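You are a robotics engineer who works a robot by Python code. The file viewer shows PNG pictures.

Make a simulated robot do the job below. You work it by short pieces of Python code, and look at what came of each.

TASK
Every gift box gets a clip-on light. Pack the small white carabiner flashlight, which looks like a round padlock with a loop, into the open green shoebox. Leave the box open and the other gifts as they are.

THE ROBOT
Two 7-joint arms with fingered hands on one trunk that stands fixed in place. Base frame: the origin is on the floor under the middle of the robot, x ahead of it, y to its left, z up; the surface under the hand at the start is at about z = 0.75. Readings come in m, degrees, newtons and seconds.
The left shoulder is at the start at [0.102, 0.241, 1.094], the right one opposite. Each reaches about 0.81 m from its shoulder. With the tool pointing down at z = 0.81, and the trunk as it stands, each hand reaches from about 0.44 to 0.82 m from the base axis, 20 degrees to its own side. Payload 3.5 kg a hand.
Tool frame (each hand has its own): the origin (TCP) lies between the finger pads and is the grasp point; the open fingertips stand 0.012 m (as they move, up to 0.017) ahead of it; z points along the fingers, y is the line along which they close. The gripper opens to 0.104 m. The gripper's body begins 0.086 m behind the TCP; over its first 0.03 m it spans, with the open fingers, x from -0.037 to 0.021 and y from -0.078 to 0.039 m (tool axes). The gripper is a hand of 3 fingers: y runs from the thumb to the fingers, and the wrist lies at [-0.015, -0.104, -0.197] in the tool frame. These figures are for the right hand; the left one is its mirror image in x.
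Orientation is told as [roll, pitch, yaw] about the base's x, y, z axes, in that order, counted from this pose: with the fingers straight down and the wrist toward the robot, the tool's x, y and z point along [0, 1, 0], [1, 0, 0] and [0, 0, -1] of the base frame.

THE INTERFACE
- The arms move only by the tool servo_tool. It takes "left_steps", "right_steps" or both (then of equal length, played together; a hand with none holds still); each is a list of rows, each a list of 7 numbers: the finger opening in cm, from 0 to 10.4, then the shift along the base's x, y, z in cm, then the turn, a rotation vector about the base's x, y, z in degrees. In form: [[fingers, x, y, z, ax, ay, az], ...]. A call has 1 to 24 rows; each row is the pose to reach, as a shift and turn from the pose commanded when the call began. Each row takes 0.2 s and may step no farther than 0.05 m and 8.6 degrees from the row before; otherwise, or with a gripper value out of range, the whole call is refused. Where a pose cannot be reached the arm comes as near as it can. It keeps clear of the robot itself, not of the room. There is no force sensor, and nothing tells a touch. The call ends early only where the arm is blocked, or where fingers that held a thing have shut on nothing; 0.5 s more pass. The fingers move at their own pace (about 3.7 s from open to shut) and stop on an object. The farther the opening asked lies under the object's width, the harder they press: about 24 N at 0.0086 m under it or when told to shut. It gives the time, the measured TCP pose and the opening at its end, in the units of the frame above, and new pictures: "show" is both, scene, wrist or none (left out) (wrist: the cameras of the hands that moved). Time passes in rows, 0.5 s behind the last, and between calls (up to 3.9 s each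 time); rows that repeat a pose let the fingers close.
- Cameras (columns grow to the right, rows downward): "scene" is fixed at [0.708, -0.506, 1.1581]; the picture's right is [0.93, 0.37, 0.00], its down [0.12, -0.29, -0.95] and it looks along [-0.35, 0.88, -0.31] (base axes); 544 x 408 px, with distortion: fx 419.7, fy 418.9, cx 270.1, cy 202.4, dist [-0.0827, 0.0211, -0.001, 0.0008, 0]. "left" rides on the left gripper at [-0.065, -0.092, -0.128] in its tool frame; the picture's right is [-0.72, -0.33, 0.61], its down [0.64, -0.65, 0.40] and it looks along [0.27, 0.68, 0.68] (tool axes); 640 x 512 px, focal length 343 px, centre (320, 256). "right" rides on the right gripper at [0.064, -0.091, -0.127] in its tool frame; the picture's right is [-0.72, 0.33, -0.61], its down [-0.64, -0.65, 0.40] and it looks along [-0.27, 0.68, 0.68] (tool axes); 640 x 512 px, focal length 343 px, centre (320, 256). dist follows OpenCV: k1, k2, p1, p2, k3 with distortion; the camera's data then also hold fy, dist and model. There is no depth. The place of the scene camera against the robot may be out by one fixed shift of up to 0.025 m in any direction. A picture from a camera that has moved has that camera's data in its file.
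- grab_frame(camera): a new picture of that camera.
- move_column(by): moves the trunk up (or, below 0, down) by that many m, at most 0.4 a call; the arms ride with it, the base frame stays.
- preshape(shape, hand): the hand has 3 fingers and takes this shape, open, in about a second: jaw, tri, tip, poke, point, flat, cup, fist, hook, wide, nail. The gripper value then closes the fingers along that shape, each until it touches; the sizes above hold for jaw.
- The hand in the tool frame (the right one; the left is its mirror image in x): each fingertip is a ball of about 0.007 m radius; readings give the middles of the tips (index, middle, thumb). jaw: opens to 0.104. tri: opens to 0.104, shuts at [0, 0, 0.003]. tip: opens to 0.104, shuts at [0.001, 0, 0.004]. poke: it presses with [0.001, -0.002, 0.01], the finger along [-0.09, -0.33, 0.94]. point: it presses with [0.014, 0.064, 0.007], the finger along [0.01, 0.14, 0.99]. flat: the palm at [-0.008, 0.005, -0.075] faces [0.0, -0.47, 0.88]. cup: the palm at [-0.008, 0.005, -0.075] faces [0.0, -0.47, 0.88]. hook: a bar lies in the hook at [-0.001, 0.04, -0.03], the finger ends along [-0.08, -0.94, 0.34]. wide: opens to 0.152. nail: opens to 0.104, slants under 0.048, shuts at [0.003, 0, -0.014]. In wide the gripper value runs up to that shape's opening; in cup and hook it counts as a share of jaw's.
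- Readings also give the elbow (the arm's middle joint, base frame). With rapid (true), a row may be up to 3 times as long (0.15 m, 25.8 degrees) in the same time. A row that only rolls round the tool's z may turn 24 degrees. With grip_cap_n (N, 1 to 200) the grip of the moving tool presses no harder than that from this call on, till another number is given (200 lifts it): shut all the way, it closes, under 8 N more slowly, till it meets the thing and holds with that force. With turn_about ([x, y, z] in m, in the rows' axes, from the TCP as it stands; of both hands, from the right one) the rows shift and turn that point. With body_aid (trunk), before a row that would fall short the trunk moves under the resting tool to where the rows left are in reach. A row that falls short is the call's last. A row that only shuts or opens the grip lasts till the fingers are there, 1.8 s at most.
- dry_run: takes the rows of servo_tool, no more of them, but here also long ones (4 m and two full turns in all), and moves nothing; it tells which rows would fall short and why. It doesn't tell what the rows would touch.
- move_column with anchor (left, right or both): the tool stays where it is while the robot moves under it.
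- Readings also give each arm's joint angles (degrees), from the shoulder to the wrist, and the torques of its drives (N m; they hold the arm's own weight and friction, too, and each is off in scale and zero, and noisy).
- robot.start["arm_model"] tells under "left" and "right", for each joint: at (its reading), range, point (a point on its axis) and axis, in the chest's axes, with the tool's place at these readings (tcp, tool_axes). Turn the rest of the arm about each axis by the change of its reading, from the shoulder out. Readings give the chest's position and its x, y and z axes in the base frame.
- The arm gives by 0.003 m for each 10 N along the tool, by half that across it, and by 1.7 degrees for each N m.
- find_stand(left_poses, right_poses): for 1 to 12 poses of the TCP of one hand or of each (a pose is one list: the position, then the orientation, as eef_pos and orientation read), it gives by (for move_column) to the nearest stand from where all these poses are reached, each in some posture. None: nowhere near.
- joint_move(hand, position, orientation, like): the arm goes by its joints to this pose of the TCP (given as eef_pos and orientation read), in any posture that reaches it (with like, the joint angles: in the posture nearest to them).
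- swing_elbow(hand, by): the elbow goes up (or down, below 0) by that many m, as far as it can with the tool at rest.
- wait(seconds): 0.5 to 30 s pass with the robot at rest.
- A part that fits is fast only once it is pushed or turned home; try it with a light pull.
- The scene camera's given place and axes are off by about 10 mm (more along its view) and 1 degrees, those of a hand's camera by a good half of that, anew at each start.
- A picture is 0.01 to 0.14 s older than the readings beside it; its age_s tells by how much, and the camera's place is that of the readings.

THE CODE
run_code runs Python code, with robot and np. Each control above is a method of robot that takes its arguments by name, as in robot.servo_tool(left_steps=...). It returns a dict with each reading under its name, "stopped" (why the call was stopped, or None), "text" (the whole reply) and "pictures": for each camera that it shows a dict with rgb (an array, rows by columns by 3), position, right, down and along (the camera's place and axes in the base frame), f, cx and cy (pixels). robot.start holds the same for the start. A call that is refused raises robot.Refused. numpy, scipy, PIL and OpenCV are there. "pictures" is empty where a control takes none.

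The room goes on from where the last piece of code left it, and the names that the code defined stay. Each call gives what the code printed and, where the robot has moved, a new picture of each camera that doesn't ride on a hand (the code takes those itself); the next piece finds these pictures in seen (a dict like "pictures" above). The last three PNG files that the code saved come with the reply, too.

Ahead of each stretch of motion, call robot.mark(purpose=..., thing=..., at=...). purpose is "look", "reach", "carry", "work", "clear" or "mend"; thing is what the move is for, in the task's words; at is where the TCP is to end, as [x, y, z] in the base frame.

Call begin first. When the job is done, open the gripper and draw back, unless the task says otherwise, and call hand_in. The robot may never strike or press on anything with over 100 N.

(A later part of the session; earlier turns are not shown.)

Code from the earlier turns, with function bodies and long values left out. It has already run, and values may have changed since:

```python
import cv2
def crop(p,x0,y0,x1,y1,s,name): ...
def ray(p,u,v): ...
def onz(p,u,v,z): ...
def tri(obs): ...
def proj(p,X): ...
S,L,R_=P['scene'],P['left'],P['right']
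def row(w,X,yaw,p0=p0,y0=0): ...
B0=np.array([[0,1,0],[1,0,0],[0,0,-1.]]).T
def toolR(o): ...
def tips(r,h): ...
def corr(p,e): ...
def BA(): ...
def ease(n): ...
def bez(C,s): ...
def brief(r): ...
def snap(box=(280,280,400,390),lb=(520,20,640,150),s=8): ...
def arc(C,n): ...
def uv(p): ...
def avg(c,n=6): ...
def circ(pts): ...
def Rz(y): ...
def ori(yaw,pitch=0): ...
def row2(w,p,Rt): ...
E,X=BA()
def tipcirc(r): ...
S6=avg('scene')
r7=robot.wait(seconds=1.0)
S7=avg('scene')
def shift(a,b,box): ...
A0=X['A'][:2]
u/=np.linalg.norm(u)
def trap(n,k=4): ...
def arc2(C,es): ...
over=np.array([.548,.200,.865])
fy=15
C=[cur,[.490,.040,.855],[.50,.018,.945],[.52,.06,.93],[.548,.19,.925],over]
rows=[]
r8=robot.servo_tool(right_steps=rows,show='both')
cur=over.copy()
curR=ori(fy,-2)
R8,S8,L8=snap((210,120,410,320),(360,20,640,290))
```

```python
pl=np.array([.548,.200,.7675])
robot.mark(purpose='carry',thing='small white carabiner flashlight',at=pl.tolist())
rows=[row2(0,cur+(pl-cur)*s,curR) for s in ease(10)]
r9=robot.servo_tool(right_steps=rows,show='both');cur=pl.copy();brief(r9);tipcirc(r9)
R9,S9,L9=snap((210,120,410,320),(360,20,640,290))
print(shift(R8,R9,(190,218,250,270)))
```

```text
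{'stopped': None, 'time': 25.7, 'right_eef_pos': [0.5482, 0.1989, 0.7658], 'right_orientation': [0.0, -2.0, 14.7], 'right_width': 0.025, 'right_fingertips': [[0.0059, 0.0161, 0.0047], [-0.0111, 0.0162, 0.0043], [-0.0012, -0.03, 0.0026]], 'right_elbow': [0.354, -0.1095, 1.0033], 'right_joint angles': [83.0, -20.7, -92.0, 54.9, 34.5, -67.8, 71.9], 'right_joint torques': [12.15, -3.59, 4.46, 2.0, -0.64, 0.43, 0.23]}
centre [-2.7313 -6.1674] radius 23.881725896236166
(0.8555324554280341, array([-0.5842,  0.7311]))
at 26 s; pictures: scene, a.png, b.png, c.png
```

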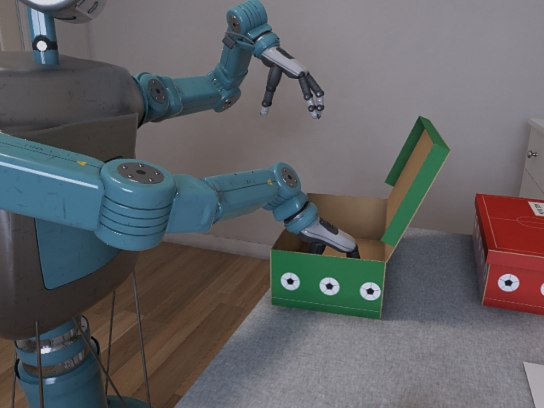

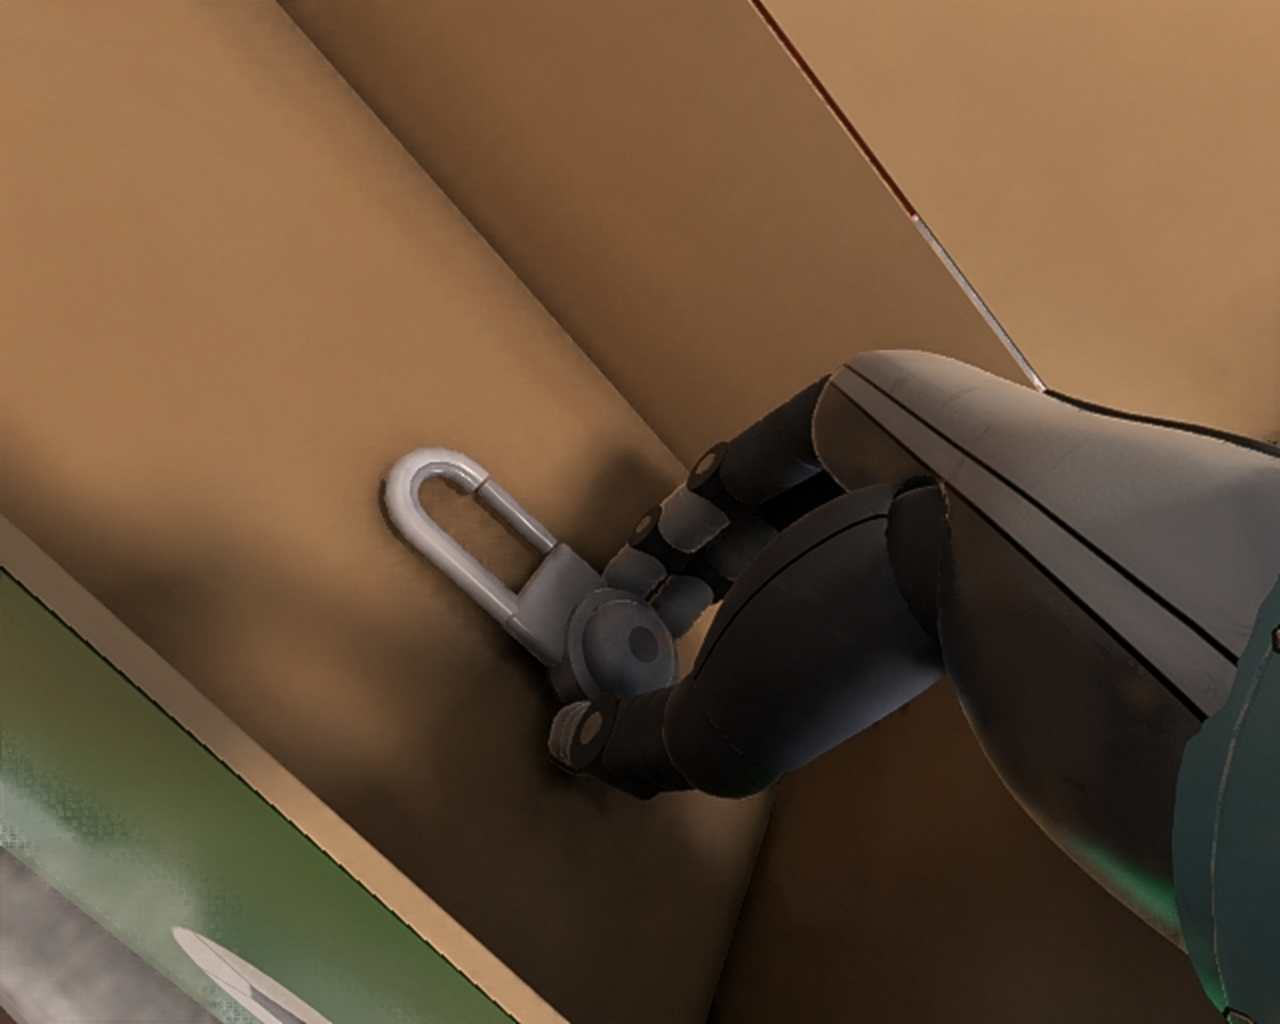

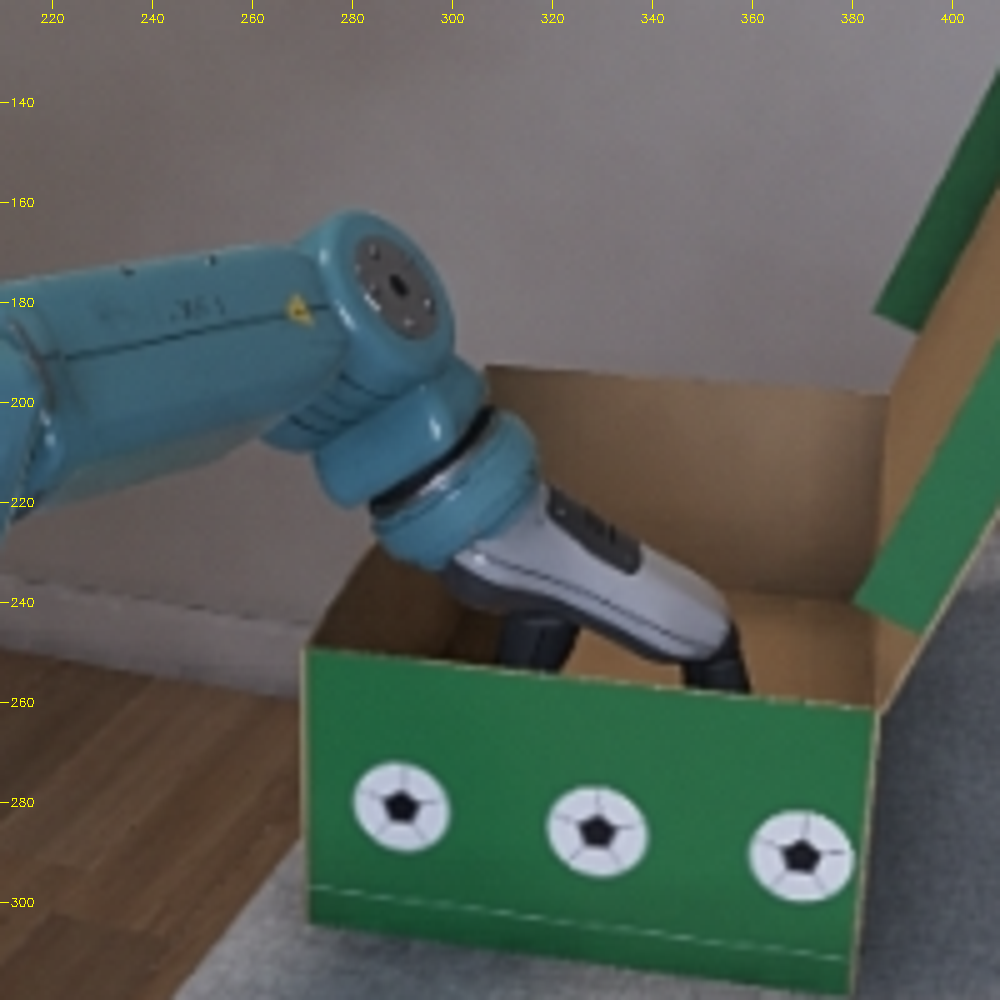

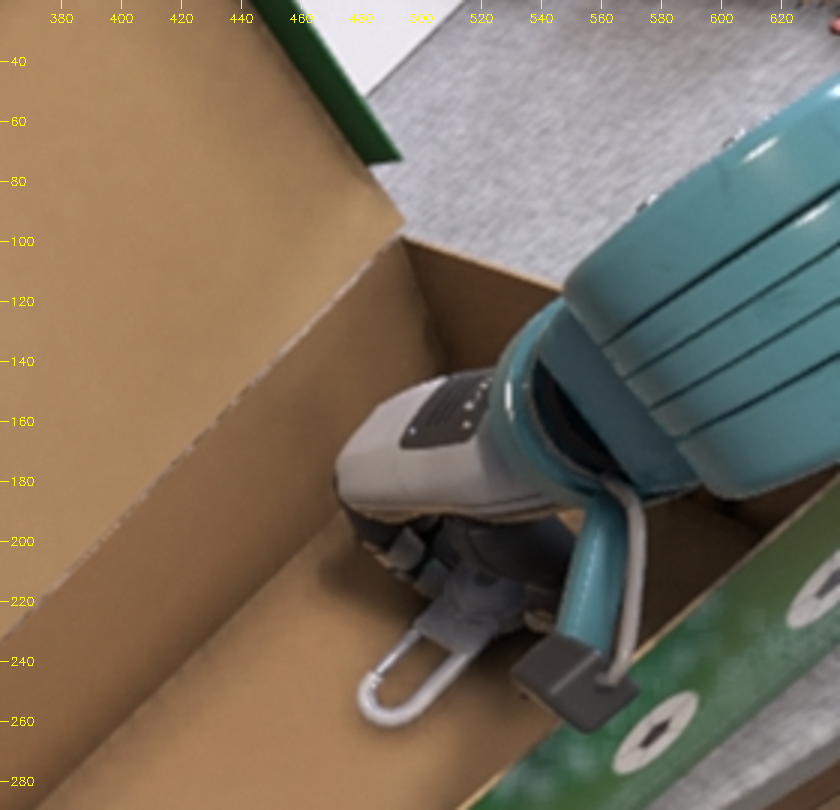

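```python
end=np.array([.53,.03,.99])
rows=[row2(5.6,cur,curR)]
for p,e in arc([cur,[.548,.2,.90],[.545,.205,.98],[.535,.13,.99],end],13):
    rows.append(row2(5.6+4.8*np.clip((e-.38)/.55,0,1),p,curR))
d=robot.dry_run(right_steps=rows);print(d['text'])
if 'every row' in d['text']:
    robot.mark(purpose='clear',thing='small white carabiner flashlight',at=end.tolist())
    r10=robot.servo_tool(right_steps=rows,show='both');cur=end.copy();brief(r10)
    R10,S10,L10=snap((210,100,470,330),(300,20,640,420))
    print('box shift px',shift(S,S10,(265,245,392,322)),'lid',shift(S,S10,(400,112,455,200)),'red',shift(S,S10,(470,190,540,315)))
```

```text
every row is in reach
right fingertips at the last pose, as now bent (base frame): [[0.544, 0.039, 0.985], [0.549, 0.023, 0.986], [0.502, 0.021, 0.986]]
{'stopped': None, 'time': 29.9, 'right_eef_pos': [0.5298, 0.0293, 0.9907], 'right_orientation': [0.1, -2.0, 14.7], 'right_width': 0.0958, 'right_fingertips': [[0.0064, 0.0586, 0.0034], [-0.0108, 0.0585, 0.004], [0.0003, -0.06, 0.0013]], 'right_elbow': [0.3962, -0.2911, 1.1492], 'right_joint angles': [113.6, 14.9, -84.5, 103.2, 64.1, -84.7, 74.6], 'right_joint torques': [12.85, 0.45, 6.03, -1.2, -0.58, 0.25, 0.05]}
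box shift px (0.9978069637842669, array([-0.002 ,  0.0003])) lid (0.9988140108671867, array([0.0092, 0.0087])) red (0.9992404873198649, array([ 0.001 , -0.0026]))
at 30 s; pictures: scene, a.png, b.png, c.png
```

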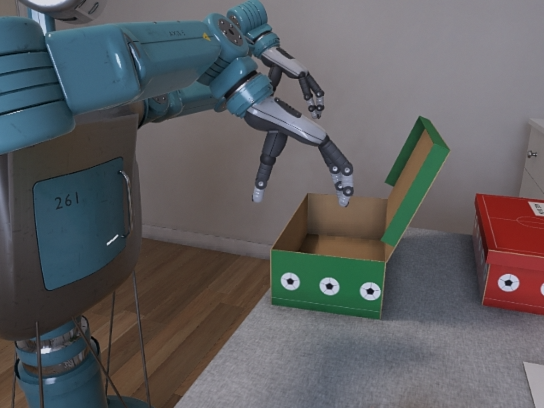

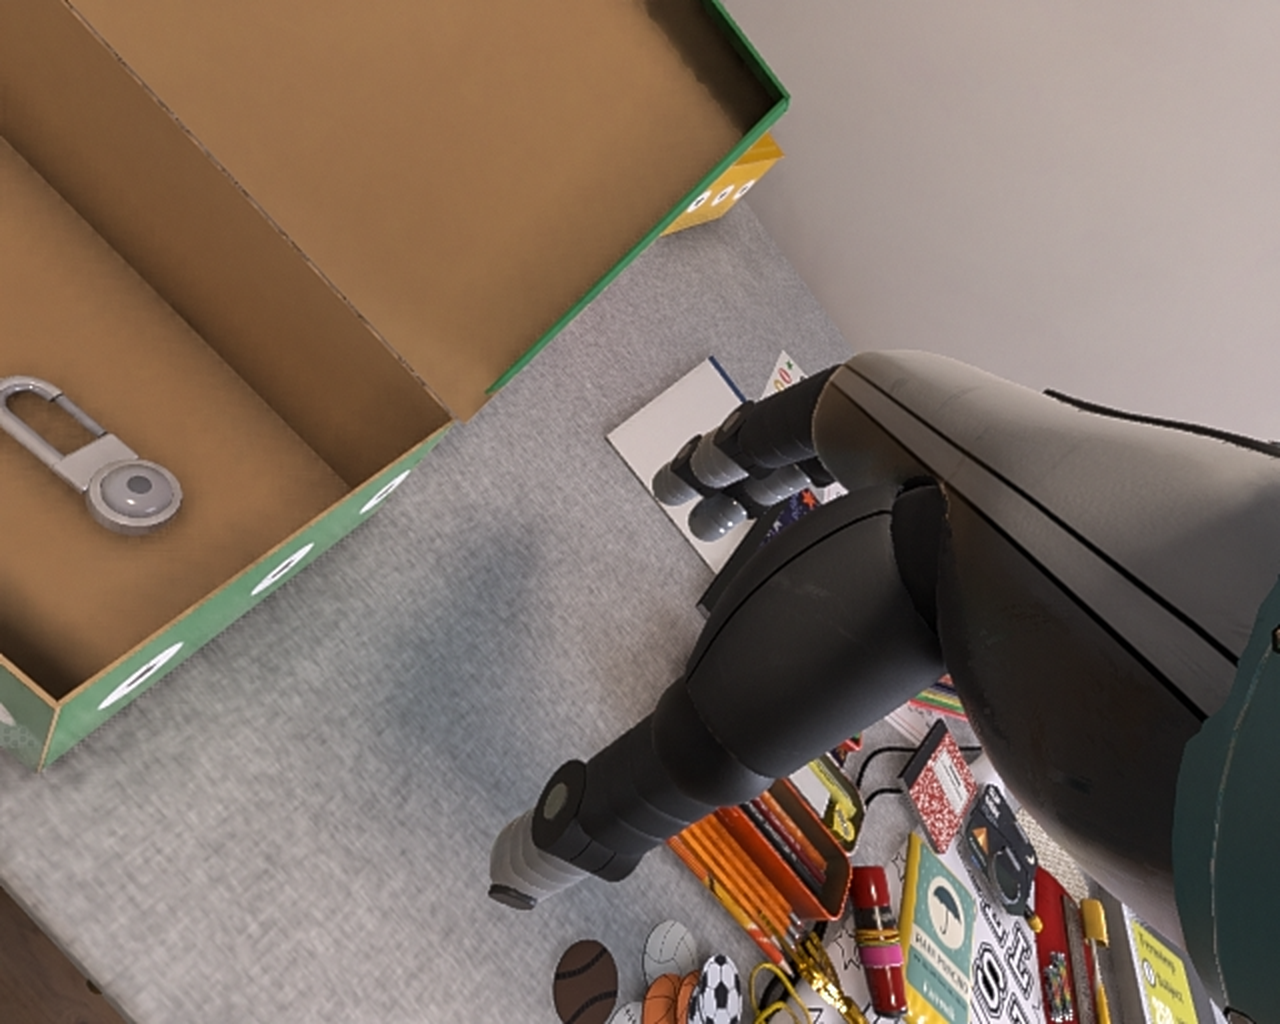

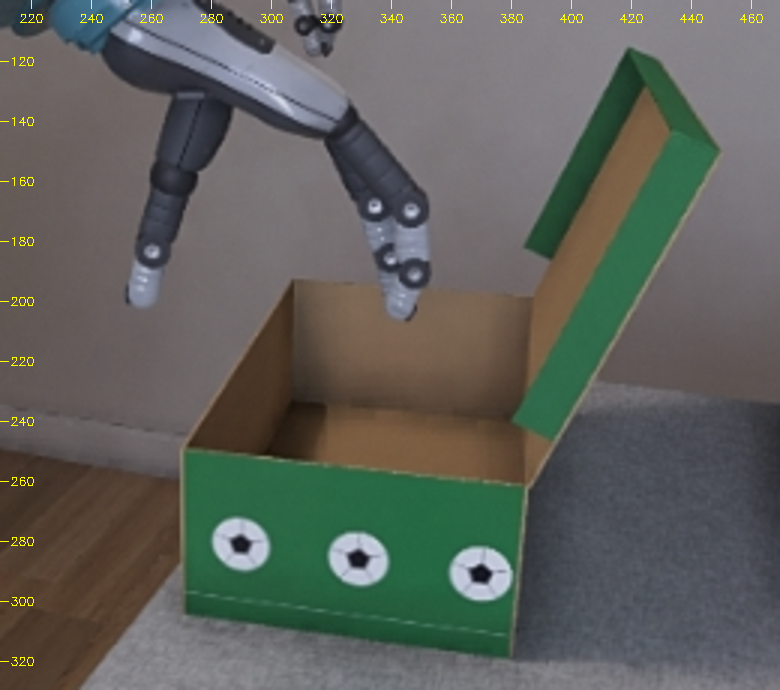

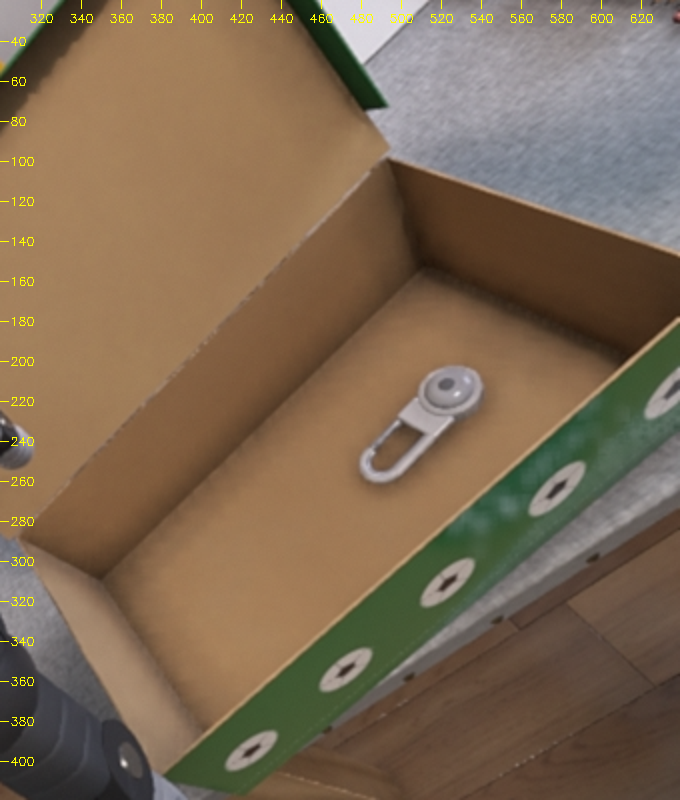

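Request:
hand_in()

```text
Handed in.
```

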